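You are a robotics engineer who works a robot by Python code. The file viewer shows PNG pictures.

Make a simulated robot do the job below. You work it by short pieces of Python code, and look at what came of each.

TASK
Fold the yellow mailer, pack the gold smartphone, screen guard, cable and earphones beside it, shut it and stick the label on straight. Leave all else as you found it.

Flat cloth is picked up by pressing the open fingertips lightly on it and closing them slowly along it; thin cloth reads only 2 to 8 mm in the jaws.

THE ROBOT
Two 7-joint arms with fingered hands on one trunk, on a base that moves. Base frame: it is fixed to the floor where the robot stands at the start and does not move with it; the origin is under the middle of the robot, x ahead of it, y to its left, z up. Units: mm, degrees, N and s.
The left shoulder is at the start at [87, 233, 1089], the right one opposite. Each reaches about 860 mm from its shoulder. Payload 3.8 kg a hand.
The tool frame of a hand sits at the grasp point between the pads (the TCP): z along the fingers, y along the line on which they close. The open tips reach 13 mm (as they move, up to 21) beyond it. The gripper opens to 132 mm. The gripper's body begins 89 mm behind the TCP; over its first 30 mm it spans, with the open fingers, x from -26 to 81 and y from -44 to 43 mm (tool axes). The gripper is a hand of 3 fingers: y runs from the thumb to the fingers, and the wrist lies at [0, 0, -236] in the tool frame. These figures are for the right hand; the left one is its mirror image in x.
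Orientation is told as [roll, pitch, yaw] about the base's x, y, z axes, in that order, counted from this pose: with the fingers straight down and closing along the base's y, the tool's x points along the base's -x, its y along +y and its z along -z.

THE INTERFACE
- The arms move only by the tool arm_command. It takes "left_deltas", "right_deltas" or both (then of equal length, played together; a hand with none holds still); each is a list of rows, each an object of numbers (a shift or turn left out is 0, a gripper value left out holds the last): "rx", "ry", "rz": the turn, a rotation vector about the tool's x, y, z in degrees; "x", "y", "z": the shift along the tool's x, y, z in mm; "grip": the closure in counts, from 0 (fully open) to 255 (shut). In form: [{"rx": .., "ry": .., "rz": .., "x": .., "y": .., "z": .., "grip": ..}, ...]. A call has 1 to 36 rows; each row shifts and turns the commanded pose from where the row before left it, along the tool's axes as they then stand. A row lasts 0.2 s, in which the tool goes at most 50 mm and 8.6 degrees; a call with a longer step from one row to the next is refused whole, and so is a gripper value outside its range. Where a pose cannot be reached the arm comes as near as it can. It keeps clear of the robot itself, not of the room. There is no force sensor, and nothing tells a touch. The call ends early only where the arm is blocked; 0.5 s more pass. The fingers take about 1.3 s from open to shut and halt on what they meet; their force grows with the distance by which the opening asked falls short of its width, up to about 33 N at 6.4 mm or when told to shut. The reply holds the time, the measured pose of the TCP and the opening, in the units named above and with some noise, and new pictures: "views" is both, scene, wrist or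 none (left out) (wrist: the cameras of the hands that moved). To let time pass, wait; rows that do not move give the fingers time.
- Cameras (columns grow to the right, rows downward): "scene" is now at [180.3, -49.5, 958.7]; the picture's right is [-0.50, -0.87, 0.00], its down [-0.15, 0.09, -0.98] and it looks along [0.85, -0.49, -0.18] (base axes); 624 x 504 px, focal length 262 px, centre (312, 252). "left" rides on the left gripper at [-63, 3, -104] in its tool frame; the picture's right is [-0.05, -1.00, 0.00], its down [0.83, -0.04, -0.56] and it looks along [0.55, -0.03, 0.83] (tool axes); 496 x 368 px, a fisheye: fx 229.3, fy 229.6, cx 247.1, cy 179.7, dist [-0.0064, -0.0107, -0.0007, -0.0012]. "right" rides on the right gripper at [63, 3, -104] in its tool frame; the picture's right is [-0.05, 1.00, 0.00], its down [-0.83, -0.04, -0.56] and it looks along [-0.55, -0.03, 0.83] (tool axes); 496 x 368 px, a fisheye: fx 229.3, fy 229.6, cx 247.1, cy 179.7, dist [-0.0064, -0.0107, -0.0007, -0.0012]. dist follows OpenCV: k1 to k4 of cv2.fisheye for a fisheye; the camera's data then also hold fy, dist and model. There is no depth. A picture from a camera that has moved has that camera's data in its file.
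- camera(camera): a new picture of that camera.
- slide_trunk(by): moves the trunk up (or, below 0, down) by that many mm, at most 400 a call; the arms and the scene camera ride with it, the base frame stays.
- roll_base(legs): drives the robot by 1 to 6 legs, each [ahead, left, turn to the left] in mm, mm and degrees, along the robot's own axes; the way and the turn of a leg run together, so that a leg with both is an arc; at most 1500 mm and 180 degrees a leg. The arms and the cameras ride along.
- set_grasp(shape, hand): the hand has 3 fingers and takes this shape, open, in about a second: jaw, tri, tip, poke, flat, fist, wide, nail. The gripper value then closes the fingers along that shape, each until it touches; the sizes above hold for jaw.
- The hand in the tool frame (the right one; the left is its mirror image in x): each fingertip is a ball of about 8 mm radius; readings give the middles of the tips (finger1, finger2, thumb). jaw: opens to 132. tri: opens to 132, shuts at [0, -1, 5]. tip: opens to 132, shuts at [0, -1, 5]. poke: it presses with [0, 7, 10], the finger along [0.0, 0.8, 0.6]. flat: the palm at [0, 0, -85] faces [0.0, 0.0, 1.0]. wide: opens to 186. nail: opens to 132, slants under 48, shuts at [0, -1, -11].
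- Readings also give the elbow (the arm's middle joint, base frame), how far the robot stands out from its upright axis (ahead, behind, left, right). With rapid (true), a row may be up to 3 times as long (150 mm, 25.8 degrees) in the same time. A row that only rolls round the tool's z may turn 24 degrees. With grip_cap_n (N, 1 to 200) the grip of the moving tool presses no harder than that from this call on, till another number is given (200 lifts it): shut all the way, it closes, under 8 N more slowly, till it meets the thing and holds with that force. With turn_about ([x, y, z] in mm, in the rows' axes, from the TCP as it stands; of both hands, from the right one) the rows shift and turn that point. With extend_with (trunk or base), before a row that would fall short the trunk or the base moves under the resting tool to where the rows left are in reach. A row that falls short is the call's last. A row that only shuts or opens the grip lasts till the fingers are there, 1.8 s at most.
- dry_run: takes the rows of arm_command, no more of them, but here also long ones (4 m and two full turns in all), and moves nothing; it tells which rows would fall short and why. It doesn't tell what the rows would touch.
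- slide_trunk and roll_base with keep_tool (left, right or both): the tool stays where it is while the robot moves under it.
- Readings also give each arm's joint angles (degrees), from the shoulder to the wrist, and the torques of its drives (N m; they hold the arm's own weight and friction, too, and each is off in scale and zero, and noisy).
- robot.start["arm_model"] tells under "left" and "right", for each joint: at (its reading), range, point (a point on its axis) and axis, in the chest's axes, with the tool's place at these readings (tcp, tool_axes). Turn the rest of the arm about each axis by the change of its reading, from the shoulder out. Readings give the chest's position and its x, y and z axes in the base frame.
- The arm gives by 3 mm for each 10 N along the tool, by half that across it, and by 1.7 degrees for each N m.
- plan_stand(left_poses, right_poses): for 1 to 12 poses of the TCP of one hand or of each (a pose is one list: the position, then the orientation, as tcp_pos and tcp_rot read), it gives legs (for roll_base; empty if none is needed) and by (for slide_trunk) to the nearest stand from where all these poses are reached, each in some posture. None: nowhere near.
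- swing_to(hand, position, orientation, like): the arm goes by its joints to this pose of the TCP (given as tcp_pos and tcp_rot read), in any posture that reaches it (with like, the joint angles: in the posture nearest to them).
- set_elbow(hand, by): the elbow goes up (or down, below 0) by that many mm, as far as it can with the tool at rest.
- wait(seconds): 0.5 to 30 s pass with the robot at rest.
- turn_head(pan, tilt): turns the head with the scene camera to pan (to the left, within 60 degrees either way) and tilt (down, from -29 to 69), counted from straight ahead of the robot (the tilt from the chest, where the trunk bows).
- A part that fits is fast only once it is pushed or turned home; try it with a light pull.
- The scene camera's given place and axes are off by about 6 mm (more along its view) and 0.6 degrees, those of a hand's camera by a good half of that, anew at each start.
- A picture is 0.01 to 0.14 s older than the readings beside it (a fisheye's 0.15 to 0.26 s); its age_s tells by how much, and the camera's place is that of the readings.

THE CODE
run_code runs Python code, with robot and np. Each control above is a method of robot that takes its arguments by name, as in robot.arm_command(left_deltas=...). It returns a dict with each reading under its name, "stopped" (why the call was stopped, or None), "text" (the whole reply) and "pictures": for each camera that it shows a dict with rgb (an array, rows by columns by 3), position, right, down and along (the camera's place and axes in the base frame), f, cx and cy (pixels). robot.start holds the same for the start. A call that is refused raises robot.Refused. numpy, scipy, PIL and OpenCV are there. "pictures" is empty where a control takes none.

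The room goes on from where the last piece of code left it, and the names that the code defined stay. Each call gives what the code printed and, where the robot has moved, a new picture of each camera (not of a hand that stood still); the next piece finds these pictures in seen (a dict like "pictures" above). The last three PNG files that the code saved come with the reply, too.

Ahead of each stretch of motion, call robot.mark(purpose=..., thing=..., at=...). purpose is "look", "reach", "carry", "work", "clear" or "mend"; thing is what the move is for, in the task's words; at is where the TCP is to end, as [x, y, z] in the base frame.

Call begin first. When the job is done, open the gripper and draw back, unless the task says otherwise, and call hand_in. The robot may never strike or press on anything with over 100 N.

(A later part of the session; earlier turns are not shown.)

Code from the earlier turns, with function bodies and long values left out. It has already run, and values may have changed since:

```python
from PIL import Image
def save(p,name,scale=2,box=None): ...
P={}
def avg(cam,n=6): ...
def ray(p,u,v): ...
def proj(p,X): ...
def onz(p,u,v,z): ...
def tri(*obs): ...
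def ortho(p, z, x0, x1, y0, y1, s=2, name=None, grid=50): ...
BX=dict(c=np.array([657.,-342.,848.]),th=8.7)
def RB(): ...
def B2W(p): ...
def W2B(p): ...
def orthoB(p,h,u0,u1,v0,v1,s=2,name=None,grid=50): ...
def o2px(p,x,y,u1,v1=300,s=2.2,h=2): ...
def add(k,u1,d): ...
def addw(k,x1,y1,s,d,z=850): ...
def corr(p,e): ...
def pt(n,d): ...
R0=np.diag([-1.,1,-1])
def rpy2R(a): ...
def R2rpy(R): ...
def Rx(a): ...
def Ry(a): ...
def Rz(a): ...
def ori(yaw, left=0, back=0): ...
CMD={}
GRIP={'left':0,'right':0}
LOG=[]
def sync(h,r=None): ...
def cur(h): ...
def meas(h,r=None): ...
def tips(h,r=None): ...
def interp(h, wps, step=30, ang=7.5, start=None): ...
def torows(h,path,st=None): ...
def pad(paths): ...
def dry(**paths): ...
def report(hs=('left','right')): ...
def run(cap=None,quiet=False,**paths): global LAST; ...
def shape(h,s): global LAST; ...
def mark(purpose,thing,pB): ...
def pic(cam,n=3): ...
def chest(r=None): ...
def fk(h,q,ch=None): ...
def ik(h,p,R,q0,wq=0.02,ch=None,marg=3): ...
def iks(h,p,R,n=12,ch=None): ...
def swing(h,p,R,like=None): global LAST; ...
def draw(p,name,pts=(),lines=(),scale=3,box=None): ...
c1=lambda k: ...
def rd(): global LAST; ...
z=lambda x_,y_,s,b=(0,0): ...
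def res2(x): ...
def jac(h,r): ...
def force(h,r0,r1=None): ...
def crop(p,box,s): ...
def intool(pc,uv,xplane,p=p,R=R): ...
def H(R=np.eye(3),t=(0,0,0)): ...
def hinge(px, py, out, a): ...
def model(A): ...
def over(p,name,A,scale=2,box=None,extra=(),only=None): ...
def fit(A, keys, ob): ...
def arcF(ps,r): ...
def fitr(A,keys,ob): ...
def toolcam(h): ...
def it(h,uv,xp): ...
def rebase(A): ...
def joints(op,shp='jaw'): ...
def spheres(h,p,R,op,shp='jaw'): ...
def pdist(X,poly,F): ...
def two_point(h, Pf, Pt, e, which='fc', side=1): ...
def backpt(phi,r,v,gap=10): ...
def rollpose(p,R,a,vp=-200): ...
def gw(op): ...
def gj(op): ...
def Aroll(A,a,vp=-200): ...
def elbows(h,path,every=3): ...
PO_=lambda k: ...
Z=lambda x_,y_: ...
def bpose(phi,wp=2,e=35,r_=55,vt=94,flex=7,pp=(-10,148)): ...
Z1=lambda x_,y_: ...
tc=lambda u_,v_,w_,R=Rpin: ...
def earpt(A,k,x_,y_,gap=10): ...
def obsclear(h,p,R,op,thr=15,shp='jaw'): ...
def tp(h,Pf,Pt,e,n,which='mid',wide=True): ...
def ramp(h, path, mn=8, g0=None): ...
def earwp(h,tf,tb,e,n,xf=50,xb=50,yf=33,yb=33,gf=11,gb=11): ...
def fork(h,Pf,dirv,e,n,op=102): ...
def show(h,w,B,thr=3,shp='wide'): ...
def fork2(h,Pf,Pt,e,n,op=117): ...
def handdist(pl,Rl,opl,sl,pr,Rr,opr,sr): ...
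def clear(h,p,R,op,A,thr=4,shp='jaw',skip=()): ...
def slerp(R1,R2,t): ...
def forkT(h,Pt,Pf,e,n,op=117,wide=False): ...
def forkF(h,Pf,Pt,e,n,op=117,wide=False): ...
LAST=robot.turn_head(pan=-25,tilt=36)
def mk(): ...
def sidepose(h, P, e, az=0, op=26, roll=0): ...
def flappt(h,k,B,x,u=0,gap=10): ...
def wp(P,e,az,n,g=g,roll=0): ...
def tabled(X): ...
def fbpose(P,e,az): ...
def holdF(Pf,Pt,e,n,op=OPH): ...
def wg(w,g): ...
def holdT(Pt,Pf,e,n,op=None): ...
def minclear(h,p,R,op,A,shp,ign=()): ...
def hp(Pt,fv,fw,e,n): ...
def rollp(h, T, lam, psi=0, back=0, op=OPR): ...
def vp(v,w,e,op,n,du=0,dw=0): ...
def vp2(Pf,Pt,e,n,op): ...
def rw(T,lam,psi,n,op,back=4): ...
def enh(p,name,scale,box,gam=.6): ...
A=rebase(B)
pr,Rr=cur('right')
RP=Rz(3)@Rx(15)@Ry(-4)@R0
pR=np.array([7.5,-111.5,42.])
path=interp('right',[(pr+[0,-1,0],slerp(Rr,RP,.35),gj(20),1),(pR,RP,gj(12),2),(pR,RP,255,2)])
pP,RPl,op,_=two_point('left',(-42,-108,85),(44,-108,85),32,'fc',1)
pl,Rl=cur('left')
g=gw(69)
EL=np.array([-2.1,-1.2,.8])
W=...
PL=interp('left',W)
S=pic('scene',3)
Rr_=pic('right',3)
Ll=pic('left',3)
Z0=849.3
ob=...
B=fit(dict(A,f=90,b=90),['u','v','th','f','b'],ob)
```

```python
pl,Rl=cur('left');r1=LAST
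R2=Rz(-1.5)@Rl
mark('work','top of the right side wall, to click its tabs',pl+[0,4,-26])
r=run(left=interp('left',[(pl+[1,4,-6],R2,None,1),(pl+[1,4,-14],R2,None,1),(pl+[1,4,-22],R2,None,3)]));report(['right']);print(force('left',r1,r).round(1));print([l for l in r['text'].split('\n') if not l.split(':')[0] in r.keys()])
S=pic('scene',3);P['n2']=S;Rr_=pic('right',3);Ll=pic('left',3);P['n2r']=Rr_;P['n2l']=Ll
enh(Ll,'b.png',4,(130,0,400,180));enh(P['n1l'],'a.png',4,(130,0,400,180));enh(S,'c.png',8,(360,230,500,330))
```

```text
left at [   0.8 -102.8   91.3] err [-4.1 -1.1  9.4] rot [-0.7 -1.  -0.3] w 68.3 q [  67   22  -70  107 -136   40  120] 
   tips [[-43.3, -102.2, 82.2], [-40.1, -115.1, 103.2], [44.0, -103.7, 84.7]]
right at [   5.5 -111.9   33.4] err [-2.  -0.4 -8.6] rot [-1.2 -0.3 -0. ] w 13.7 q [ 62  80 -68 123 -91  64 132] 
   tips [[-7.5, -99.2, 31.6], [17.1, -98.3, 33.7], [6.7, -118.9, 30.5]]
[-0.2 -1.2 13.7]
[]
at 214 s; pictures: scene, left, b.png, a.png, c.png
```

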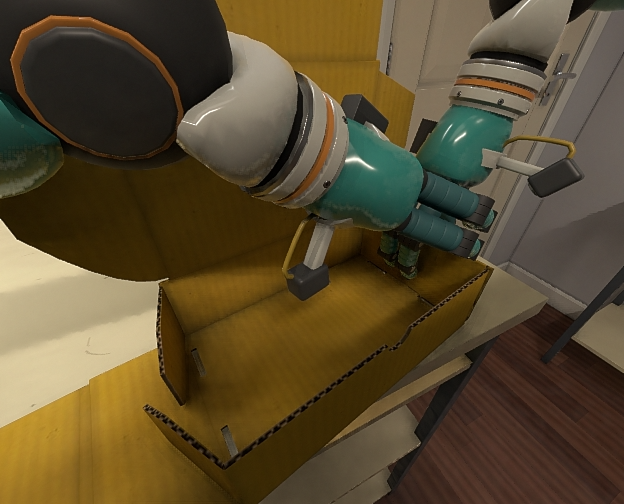

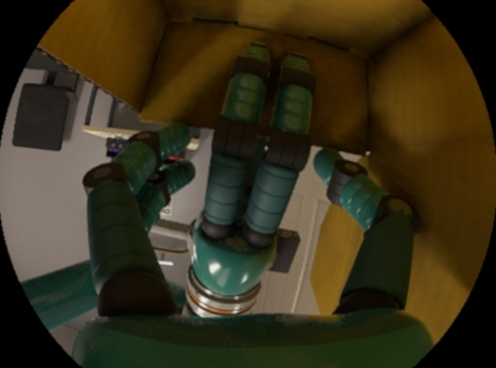

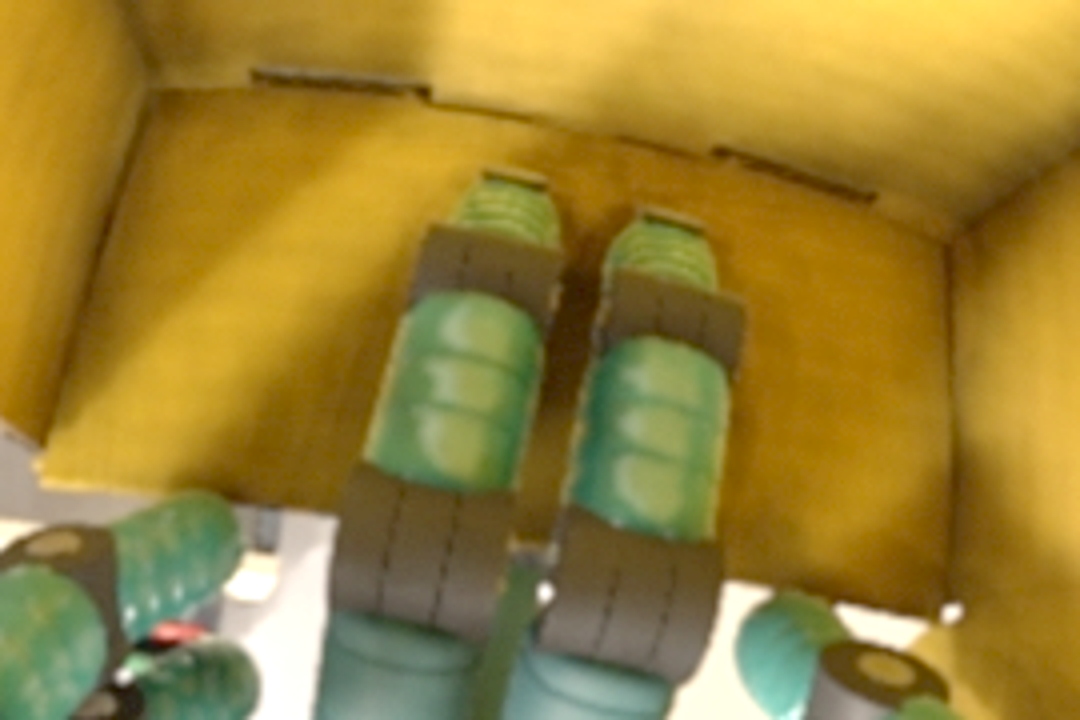

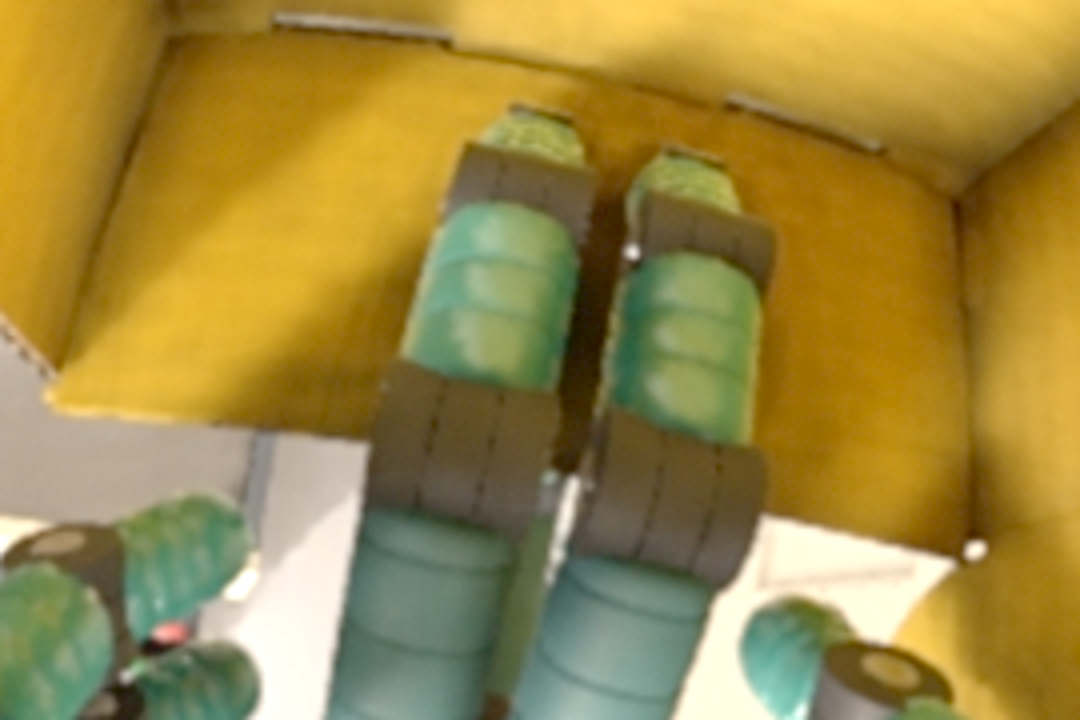

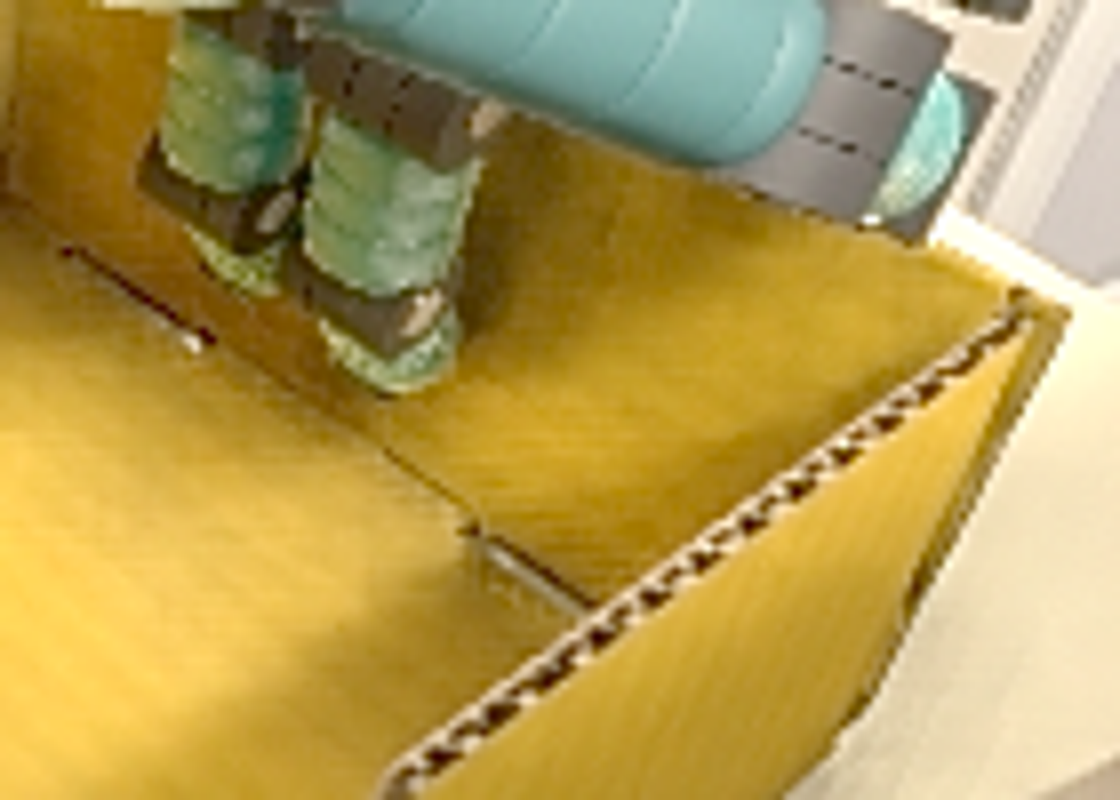

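```python
import inspect
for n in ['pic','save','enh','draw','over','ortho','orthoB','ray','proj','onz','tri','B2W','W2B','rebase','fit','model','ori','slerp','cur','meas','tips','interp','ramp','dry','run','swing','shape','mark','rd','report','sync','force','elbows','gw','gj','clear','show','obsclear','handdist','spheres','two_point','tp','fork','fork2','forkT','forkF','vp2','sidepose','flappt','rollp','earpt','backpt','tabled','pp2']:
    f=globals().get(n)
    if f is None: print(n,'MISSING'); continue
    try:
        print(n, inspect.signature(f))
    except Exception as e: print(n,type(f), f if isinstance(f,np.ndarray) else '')
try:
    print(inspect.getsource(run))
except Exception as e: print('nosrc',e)
print(BX, B)
print(CMD, GRIP)
```

```text
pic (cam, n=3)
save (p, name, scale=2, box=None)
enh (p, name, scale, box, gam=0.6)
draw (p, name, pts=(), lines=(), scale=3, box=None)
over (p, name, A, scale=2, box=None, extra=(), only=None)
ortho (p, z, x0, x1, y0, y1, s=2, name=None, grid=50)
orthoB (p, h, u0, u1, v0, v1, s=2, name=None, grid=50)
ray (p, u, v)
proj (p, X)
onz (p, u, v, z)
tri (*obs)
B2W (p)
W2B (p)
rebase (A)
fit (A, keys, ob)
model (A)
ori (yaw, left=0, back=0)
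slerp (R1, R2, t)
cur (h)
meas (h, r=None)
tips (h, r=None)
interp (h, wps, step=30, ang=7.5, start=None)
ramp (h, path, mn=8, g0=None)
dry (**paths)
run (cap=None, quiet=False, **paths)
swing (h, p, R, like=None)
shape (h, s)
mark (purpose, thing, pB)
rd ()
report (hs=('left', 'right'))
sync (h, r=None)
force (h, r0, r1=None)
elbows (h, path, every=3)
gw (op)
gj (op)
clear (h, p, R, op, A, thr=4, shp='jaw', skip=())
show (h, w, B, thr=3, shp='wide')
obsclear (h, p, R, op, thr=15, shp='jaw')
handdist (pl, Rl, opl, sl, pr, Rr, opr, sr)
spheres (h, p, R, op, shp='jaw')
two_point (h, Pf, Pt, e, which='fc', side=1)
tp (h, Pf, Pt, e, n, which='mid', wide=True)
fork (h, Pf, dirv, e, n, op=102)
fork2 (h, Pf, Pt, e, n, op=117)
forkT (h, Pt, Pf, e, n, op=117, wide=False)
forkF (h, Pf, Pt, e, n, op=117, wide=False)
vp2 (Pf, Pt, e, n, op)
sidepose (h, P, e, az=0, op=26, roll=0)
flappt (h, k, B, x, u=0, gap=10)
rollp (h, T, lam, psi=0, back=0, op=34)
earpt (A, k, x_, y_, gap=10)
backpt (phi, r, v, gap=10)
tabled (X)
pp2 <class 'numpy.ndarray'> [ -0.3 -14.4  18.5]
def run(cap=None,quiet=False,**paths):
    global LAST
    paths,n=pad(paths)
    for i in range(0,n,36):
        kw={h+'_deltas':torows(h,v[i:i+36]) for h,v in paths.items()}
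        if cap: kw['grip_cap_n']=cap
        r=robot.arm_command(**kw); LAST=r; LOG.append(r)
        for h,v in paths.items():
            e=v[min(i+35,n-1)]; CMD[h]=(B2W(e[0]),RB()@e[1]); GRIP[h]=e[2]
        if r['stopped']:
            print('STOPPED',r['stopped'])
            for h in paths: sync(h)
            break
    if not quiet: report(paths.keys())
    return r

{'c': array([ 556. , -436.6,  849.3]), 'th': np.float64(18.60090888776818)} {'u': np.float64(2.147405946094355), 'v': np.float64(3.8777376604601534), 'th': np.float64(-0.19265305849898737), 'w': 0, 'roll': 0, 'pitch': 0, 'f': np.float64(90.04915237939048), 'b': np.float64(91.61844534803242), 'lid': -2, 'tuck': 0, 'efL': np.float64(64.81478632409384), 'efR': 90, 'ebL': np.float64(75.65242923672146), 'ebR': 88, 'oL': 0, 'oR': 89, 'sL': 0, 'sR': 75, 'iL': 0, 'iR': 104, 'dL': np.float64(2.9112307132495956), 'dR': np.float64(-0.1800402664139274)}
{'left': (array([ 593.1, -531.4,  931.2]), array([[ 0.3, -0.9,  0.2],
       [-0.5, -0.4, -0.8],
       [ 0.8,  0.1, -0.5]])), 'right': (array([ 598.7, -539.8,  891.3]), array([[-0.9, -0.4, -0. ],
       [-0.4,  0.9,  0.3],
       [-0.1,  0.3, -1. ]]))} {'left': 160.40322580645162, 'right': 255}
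at 214 s; pictures: none, as the robot has not moved
```

```python
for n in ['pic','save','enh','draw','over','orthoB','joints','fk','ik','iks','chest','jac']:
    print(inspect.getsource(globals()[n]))
P['a0s']=pic('scene');P['a0l']=pic('left');P['a0r']=pic('right')
save(P['a0s'],'s.png',2);enh(P['a0l'],'l.png',2.5,(0,0,496,368));enh(P['a0r'],'r.png',2.5,(0,0,496,368))
report()
```

```text
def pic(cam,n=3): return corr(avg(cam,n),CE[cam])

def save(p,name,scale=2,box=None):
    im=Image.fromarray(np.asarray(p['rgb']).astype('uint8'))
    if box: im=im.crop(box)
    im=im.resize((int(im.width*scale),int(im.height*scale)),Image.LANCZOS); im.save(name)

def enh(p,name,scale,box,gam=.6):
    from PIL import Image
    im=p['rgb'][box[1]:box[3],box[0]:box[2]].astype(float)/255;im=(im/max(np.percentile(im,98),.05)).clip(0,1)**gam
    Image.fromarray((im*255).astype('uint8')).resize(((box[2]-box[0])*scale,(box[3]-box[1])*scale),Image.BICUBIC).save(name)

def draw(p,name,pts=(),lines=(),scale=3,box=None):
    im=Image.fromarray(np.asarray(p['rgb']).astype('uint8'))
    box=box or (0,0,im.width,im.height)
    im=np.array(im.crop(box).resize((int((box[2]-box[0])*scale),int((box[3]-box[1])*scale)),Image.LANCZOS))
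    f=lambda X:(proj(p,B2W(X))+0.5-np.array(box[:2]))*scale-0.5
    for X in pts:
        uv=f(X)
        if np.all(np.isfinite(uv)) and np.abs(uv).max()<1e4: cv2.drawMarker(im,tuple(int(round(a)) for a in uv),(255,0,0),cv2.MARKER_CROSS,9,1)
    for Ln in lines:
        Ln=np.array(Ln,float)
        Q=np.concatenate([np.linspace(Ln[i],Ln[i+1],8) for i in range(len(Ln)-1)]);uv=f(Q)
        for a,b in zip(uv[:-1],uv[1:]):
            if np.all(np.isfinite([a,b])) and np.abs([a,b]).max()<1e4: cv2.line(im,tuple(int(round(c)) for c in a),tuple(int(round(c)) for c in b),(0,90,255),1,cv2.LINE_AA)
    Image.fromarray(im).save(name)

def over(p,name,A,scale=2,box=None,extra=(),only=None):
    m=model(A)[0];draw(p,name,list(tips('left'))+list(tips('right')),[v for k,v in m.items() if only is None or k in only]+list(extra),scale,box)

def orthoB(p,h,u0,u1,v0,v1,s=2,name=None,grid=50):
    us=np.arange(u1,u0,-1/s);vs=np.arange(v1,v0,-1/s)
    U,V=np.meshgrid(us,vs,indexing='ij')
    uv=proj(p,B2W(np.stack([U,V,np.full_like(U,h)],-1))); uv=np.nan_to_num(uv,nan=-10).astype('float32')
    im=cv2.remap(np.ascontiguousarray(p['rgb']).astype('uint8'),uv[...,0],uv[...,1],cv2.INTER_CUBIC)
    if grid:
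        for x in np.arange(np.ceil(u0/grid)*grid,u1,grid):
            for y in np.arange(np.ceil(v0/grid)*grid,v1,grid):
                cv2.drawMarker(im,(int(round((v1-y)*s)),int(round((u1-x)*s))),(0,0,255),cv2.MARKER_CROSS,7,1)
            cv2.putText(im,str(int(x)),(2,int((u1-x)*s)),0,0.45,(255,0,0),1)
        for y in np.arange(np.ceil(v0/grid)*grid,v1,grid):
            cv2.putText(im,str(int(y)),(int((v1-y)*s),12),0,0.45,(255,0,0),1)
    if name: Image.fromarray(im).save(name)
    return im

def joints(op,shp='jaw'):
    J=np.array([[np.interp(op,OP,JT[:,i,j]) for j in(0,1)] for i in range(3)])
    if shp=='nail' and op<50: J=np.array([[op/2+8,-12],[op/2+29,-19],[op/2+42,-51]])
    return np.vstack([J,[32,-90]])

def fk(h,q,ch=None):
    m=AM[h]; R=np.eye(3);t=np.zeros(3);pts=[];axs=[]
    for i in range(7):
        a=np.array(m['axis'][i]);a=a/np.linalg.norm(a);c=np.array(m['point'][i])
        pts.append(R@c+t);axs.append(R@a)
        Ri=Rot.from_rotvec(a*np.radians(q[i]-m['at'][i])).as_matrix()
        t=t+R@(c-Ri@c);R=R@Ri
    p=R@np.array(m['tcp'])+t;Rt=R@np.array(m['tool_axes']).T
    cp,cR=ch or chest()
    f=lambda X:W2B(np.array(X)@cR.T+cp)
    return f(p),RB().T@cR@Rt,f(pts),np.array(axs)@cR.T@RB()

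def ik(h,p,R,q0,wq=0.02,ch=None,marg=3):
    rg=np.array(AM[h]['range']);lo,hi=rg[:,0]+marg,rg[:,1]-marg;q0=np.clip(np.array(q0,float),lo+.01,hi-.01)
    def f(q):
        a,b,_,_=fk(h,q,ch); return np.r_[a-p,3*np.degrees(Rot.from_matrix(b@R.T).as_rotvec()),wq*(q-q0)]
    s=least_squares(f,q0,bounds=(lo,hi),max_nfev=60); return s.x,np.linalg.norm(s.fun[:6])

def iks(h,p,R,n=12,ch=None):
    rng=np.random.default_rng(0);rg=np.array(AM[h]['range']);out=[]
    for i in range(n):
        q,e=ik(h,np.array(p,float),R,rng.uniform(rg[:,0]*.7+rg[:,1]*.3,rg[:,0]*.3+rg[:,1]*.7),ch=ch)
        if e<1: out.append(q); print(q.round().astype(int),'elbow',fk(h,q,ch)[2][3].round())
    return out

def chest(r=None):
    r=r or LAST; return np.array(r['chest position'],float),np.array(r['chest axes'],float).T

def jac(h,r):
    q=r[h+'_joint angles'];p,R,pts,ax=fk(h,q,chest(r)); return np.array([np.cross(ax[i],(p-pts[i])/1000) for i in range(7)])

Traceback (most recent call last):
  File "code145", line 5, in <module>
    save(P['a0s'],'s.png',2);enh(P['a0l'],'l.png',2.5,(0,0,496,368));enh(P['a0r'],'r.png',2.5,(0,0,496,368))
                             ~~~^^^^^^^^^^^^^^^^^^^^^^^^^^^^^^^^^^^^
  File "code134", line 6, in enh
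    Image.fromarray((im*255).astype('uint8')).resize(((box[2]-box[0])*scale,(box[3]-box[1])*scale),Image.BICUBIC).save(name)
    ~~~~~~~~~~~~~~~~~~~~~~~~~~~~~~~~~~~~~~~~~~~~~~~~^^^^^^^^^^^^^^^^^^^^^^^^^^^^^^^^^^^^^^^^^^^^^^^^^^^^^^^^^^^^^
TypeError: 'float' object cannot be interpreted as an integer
at 214 s; pictures: s.png
```

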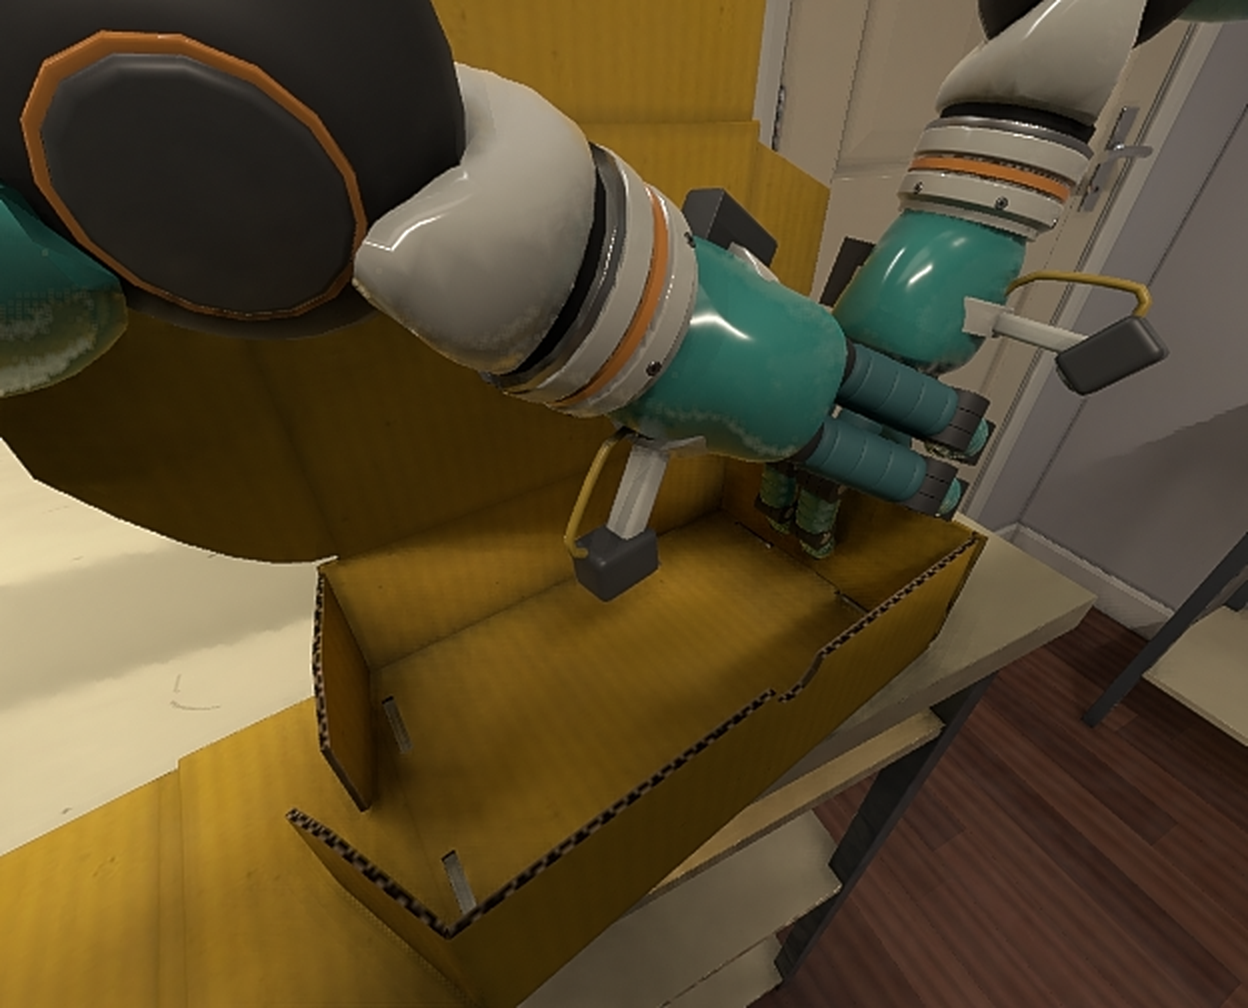

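```python
enh(P['a0s'],'s.png',8,(350,220,500,330));enh(P['a0l'],'l.png',3,(0,0,496,368));enh(P['a0r'],'r.png',2,(0,0,496,368))
report()
print(LAST['text'])
```

```text
left at [   0.8 -102.8   91.3] err [-4.1 -1.1  9.4] rot [-0.7 -1.  -0.3] w 68.3 q [  67   22  -70  107 -136   40  120] 
   tips [[-43.3, -102.2, 82.2], [-40.1, -115.1, 103.2], [44.0, -103.7, 84.7]]
right at [   5.5 -111.9   33.4] err [-2.  -0.4 -8.6] rot [-1.2 -0.3 -0. ] w 13.7 q [ 62  80 -68 123 -91  64 132] 
   tips [[-7.5, -99.2, 31.6], [17.1, -98.3, 33.7], [6.7, -118.9, 30.5]]
t: 213.7
left_tcp_pos: [589.6, -533.7, 940.6]
left_tcp_rot: [11.0, 58.0, 120.4]
left_width: 68.3
left_shape: wide
left_fingertips: [[-12.8, 42.9, 5.0], [12.0, 42.4, 5.0], [-0.4, -43.5, 3.5]]
left_joint angles: [67.1, 21.5, -70.5, 106.8, -135.7, 39.5, 119.6]
left_joint torques: [8.52, 4.36, -0.69, -0.5, 0.45, 2.16, -0.01]
left_elbow: [482.5, -46.4, 1044.1]
right_tcp_pos: [596.9, -540.9, 882.7]
right_tcp_rot: [13.8, -4.1, 20.6]
right_width: 13.7
right_shape: jaw
right_fingertips: [[12.6, 12.6, 4.0], [-12.1, 12.7, 3.7], [-0.8, -7.5, 1.2]]
right_joint angles: [61.8, 79.9, -67.7, 123.3, -90.9, 63.8, 131.9]
right_joint torques: [12.74, 7.04, 8.47, 0.51, 0.61, -0.55, 0.04]
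right_elbow: [454.8, -849.8, 1183.1]
left joints allow a turn about the tool's z of: [340.0, -100.0]
trunk travel left (down, up): [-483.0, -1.0]
robot x, y, heading: [210.4, -349.7, 6.9]
stands out: [417.0, 280.0, 330.0, 593.0]
chest position: [193.8, -353.5, 1186.5]
chest axes: [[0.9859, 0.1244, -0.1119], [-0.1252, 0.9921, -0.0002], [0.111, 0.0142, 0.9937]]
head pan, tilt: [-25.1, 36.1]
at 214 s; pictures: s.png, l.png, r.png
```

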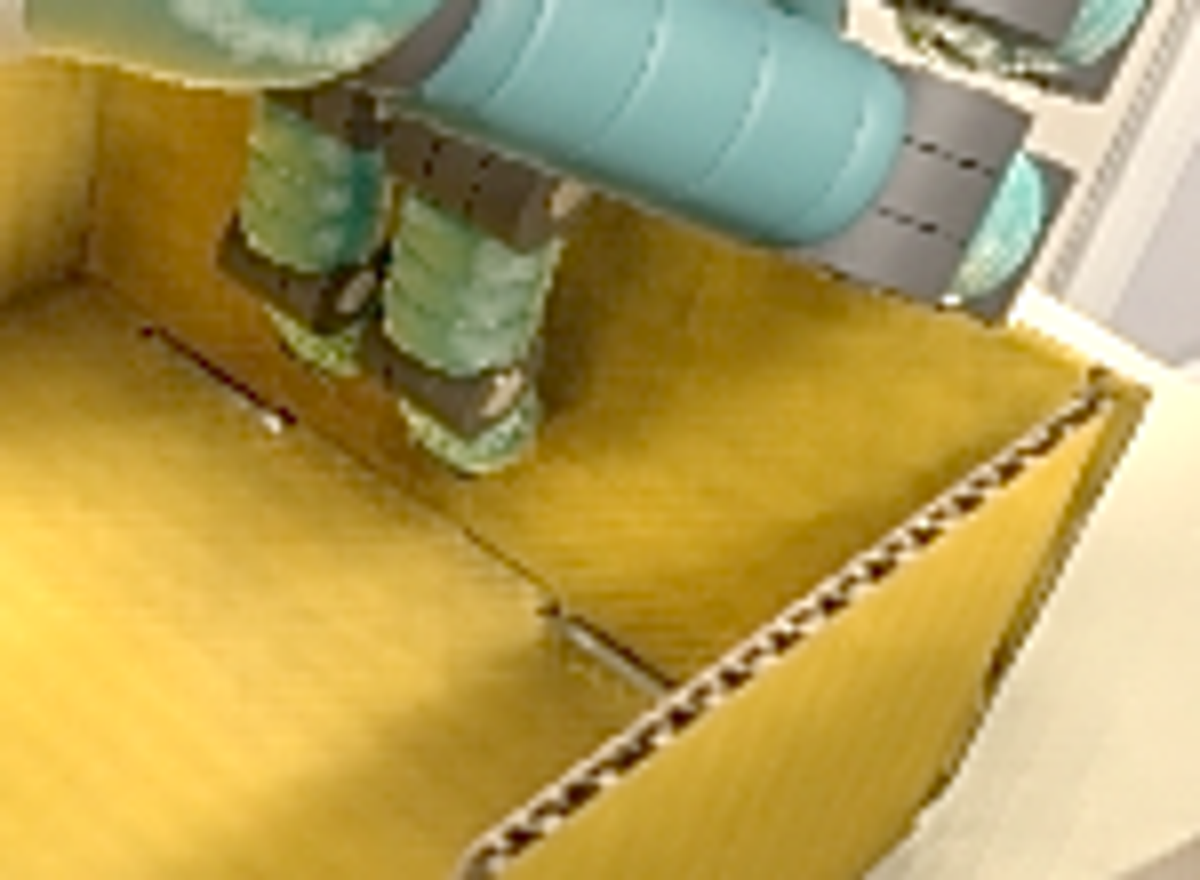

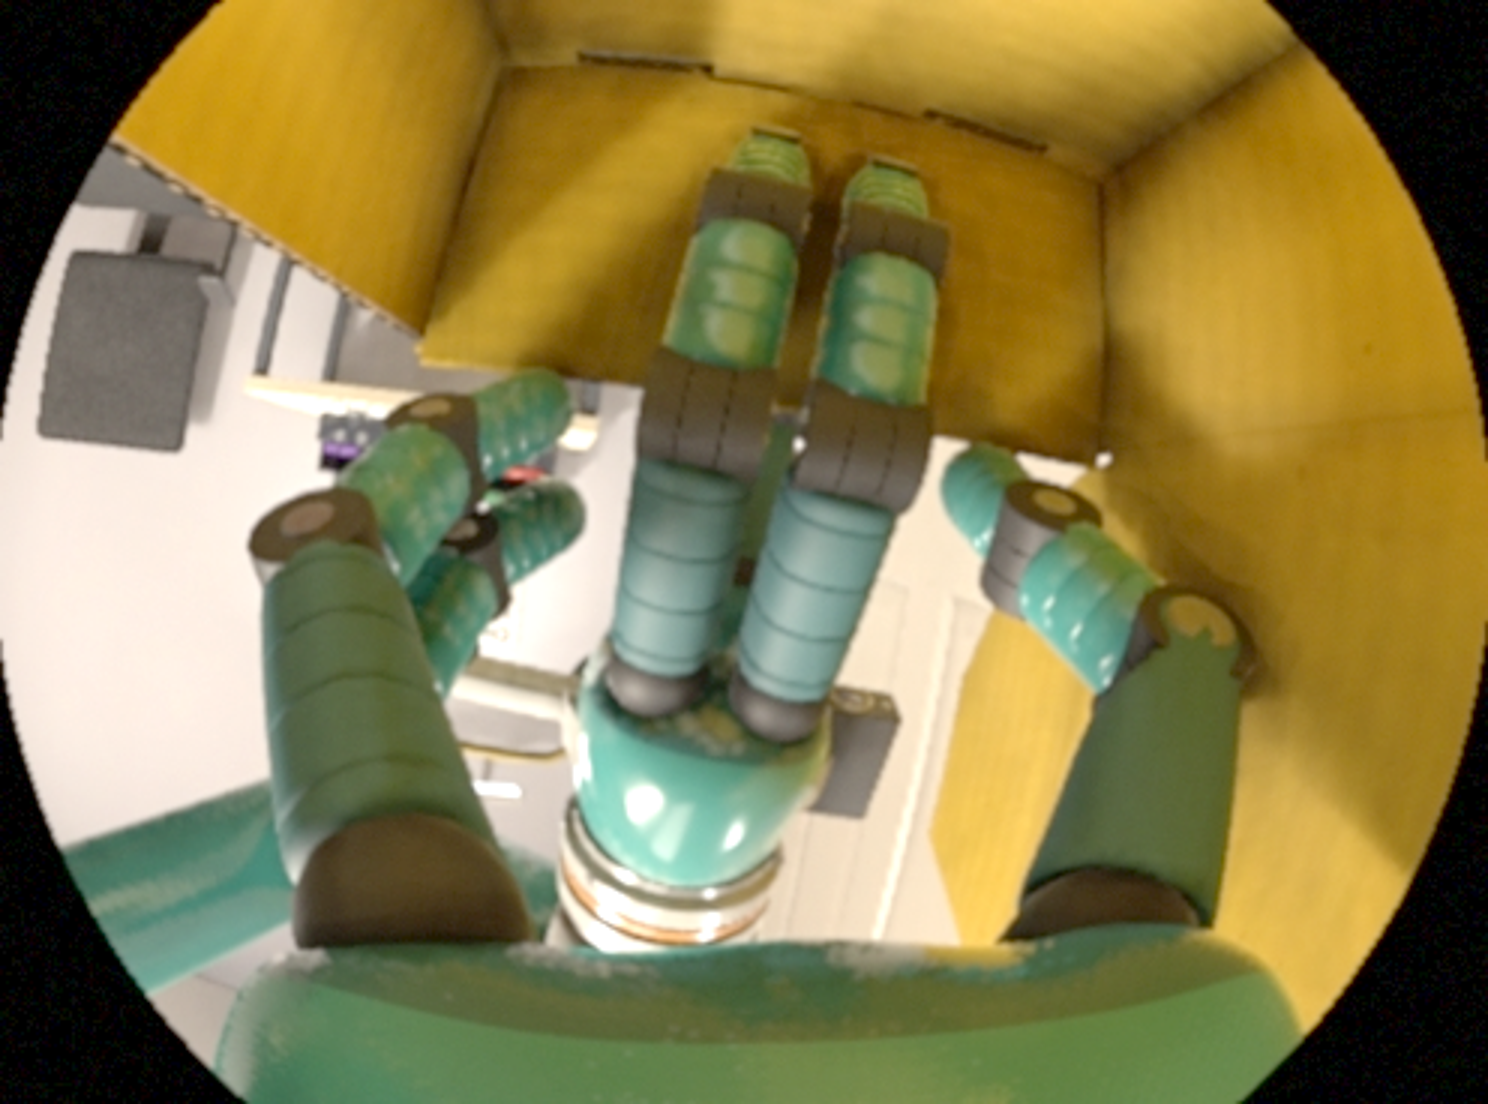

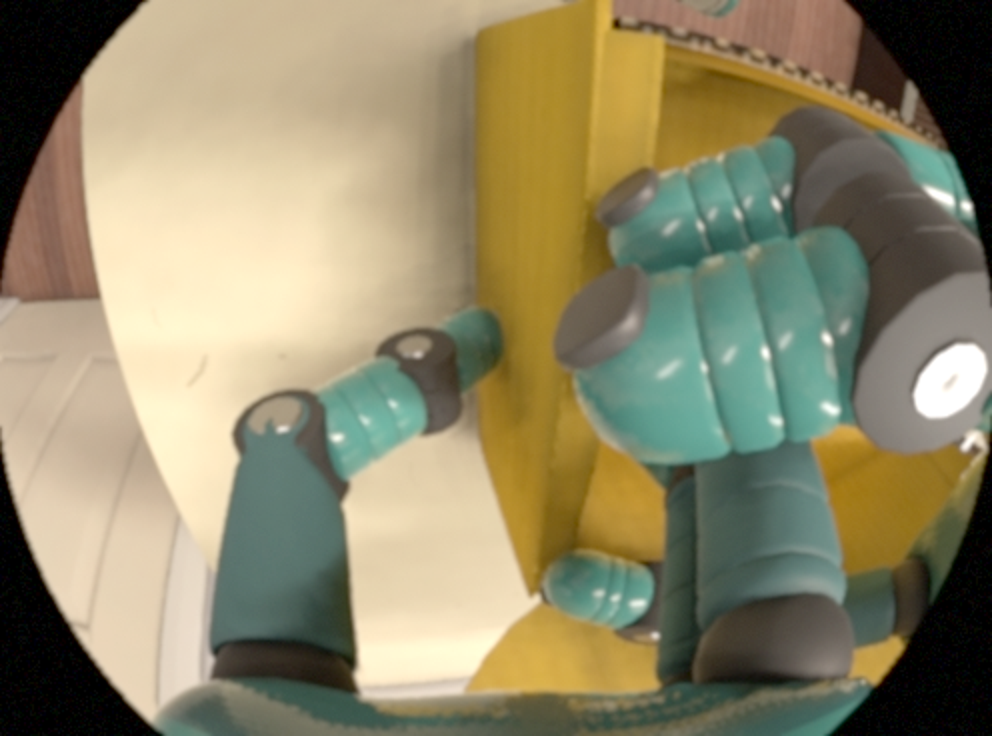

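```python
p,R=cur('left');r0=LAST
mark('work','yellow mailer: press the right wall home',p+[0,0,-6])
run(left=interp('left',[(p+[0,0,-6],R,None,2),(p+[0,0,-6],R,None,1)]))
print(force('left',r0))
P['a1l']=pic('left');P['a1r']=pic('right')
enh(P['a1l'],'l.png',5,(130,0,400,170))
```

```text
left at [   0.7 -103.1   91. ] err [-4.2 -1.4 15.1] rot [-1.1 -1.1 -0.1] w 68.2 q [  67   22  -70  107 -136   39  119] 
   tips [[-43.4, -102.6, 81.8], [-40.2, -115.3, 102.9], [43.9, -104.0, 84.5]]
[0.9 0.2 9.2]
at 215 s; pictures: scene, l.png
```

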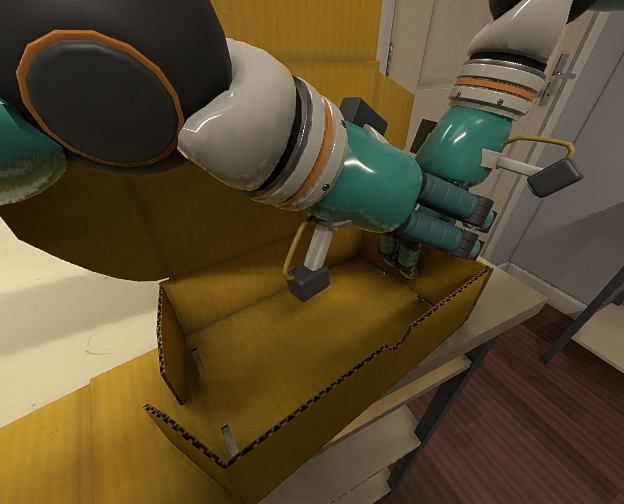

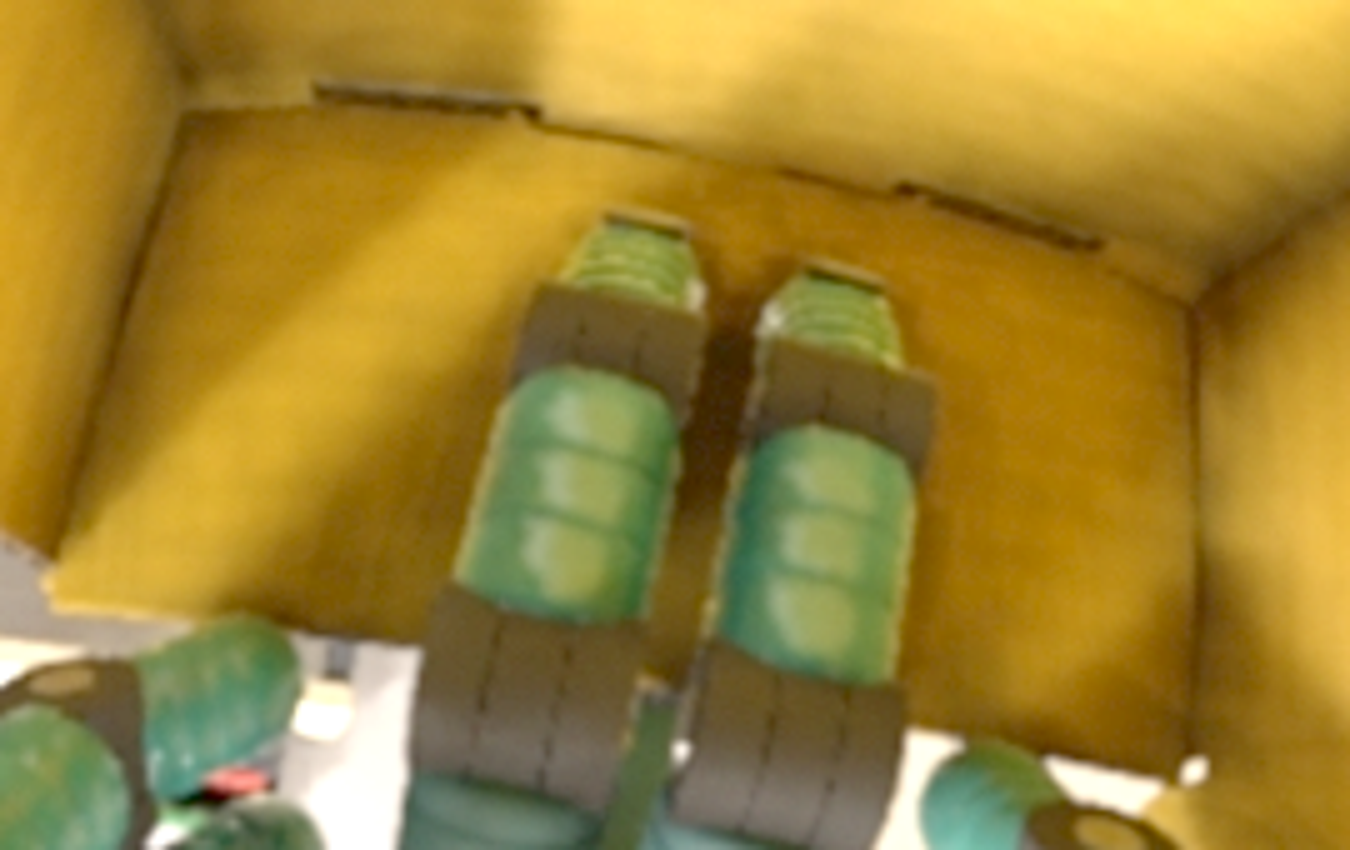

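```python
p,R=cur('left');pr,Rr=cur('right')
mark('clear','yellow mailer: right wall',p+[0,0,25])
L_=interp('left',[(p+[0,2,25],R,None,3),(p+[0,2,25],R,None,4)])
R_=interp('right',[(pr,Rr,255,3),(pr+[0,1,2],Rr,gj(34),4)])
run(left=L_,right=R_,cap=200)
P['a2l']=pic('left');P['a2r']=pic('right');P['a2s']=pic('scene')
enh(P['a2l'],'l.png',5,(130,0,400,170));enh(P['a2s'],'s.png',8,(350,220,500,330))
```

```text
left at [   1.3 -100.2   99.6] err [-3.7 -0.5 -1.3] rot [ 0.2 -1.1 -0. ] w 68.9 q [  68   22  -69  108 -134   42  120] 
   tips [[-42.8, -99.7, 90.4], [-39.6, -112.8, 111.2], [44.9, -101.0, 93.2]]
right at [   4.3 -109.4   38.6] err [-3.2  1.1 -5.4] rot [-1.1 -0.4 -0. ] w 31.5 q [ 62  80 -67 124 -90  64 132] 
   tips [[-8.6, -82.6, 39.3], [15.0, -85.1, 40.9], [5.9, -130.4, 29.0]]
at 218 s; pictures: scene, right, left, l.png, s.png
```

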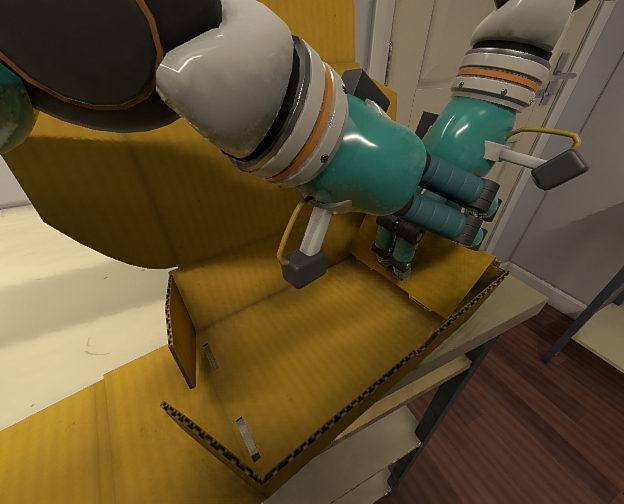

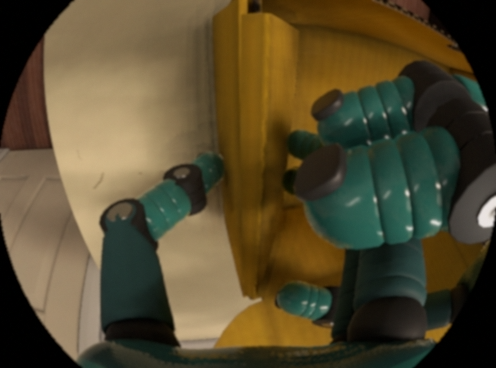

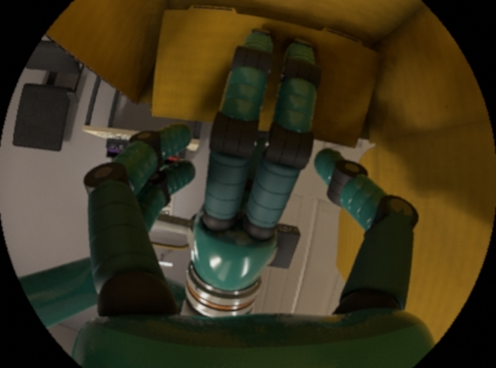

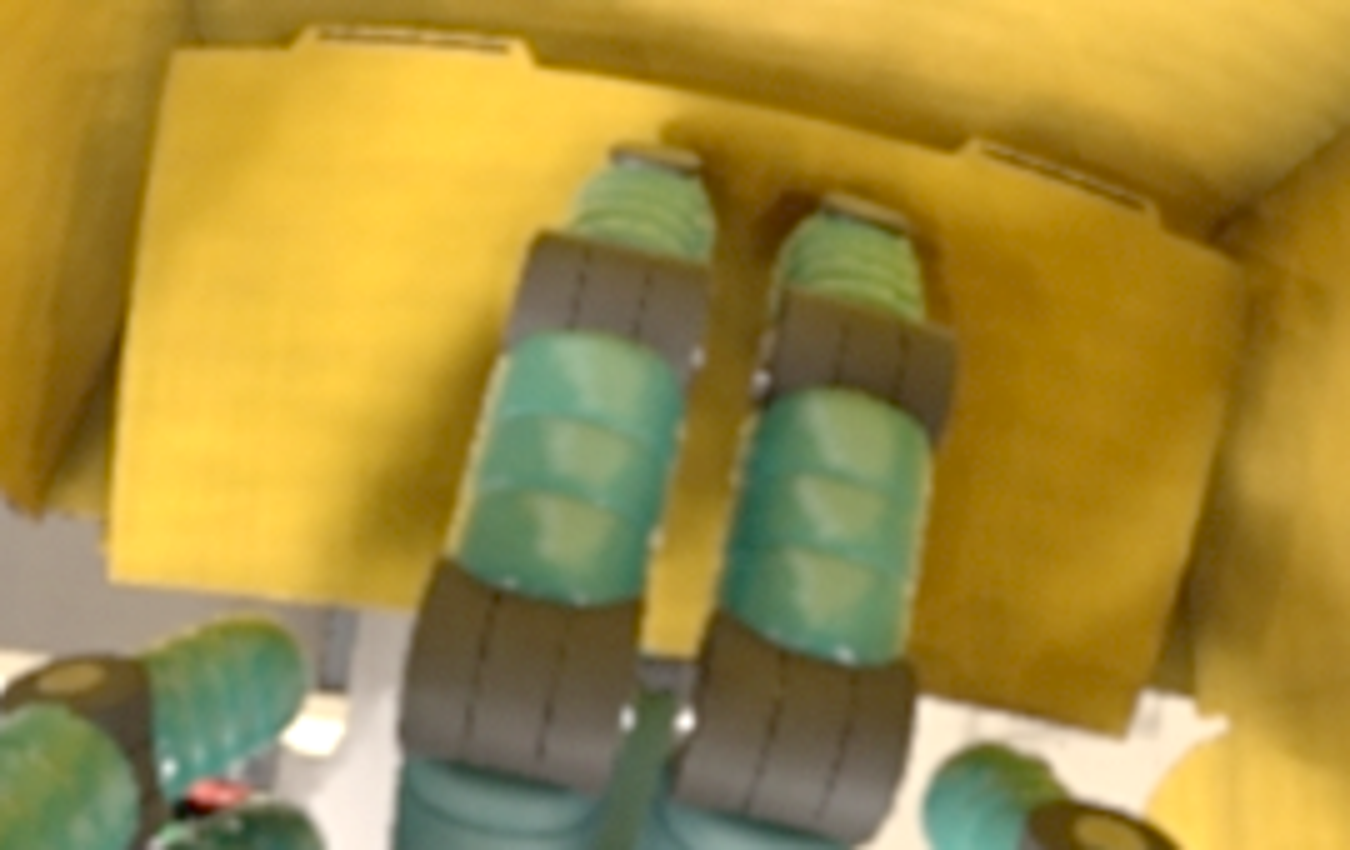

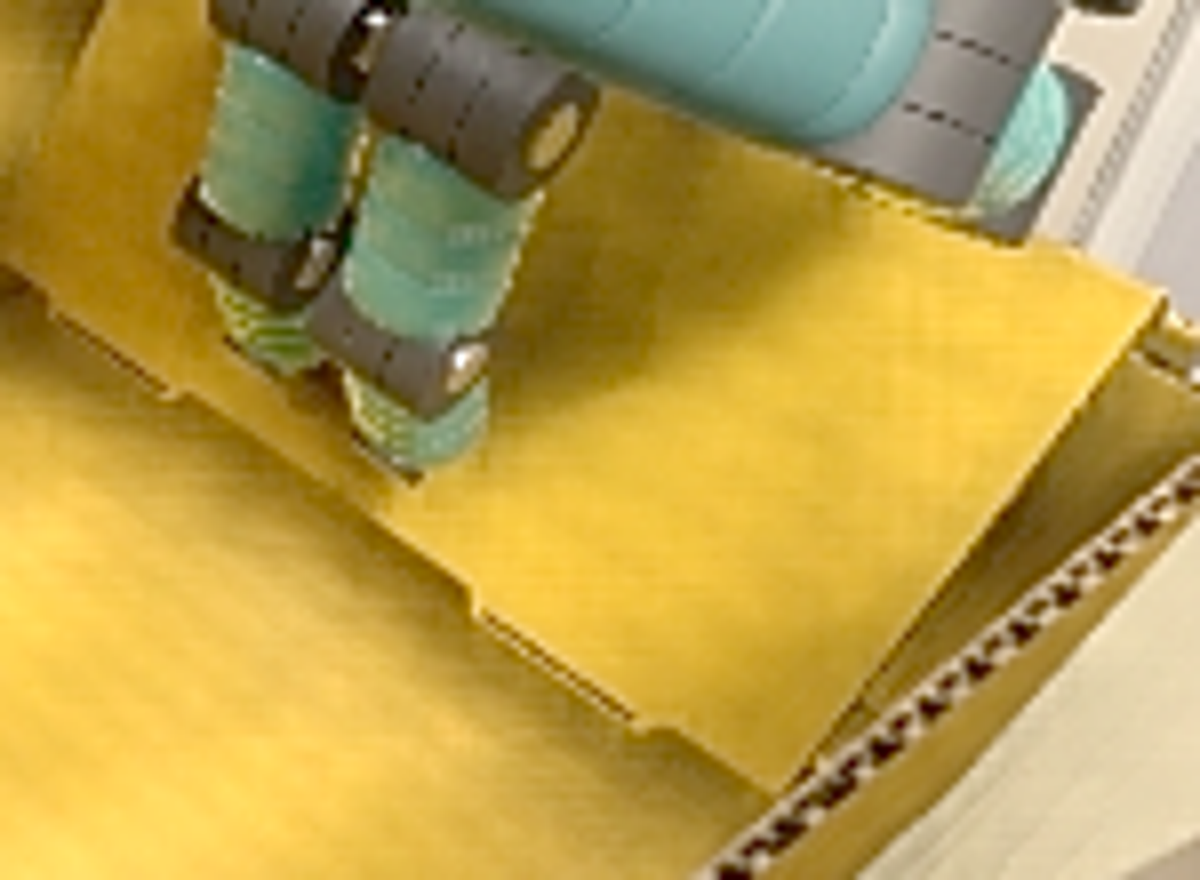

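```python
ks=set()
for r in LOG: ks|=set(r.keys())
print(ks)
print([ (i,l) for i,r in enumerate(LOG) for l in r['text'].split('\n') if 'click' in l.lower() or 'hear' in l.lower() or 'sound' in l.lower()])
def strip(items,name,sc=14,gam=.7):
    ims=[]
    for p,box in items:
        im=p['rgb'][box[1]:box[3],box[0]:box[2]].astype(float)/255;im=(im/max(np.percentile(im,99),.05)).clip(0,1)**gam
        ims.append(np.array(Image.fromarray((im*255).astype('uint8')).resize(((box[2]-box[0])*sc,(box[3]-box[1])*sc),Image.BICUBIC)))
    W=max(i.shape[1] for i in ims);Image.fromarray(np.vstack([np.pad(i,((0,4),(0,W-i.shape[1]),(0,0))) for i in ims])).save(name)
strip([(P['a1l'],(180,5,255,35)),(P['a1l'],(295,25,370,60)),(P['a2l'],(175,0,250,25))],'l.png')
strip([(P['a0s'],(360,252,440,312)),(P['a0s'],(180,340,260,385))],'s.png',12)
print(list(P.keys()))
print(W2B(P['a1l']['position']),W2B(P['a0s']['position']))
```

```text
{'right_width', 'robot x, y, heading', 'chest position', 'left_fingertips', 'stands out', 'right_fingertips', 'text', 'right_joint angles', 'stopped', 'right_joint torques', 'left_joint torques', 'left_joint angles', 'right_tcp_pos', 't', 'pictures', 'head pan, tilt', 'left_tcp_rot', 'chest axes', 'right_tcp_rot', "right joints allow a turn about the tool's z of", 'left_tcp_pos', 'stopped in row 5 (right hand)', 'left_width', 'left_elbow', 'right_shape', 'stopped in row 7 (right hand)', 'right_elbow', "left joints allow a turn about the tool's z of", 'left_shape', 'trunk travel left (down, up)'}
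[]
['s0', 'r0', 'l0', 's1', 's2', 'r2', 'l2', 's3', 'r3', 'l3', 's4', 'l4', 'r4', 's5', 'l5', 'r5', 'l6', 's6', 'r6', 's7', 'r8', 'l8', 's9', 'l9', 'r9', 's10', 'l10', 'r10', 'sceneN', 'leftN', 'rightN', 'e1', 'e1l', 'e2', 'e2l', 'e3', 'e3l', 'g1', 'h1', 'h1r', 'h2', 'h3', 'i1', 'i1r', 'i2', 'i2r', 'i2l', 'i3', 'i4', 'i5', 'i6', 'i7', 'j1', 'j2', 'j2l', 'j3', 'j3l', 'j4', 'j4l', 'j5', 'j5l', 'j6', 'j6l', 'j7', 'j7l', 'j7r', 'j8', 'j8r', 'k1', 'k1r', 'k2', 'k2r', 'k3', 'k3r', 'k3l', 'k4', 'k4r', 'k5', 'k5r', 'k5l', 'l1', 'l1l', 'l2l', 'l3l', 'l4l', 'l4r', 'm1', 'm2', 'm2r', 'm3', 'm4', 'm4r', 'm4l', 'm5', 'm5r', 'm5l', 'm6', 'm6r', 'n1', 'n1r', 'n1l', 'n2', 'n2r', 'n2l', 'a0s', 'a0l', 'a0r', 'a1l', 'a1r', 'a2l', 'a2r', 'a2s']
[-9.8 22.  95.6] [-119.1  109.6  210.2]
at 218 s; pictures: l.png, s.png
```

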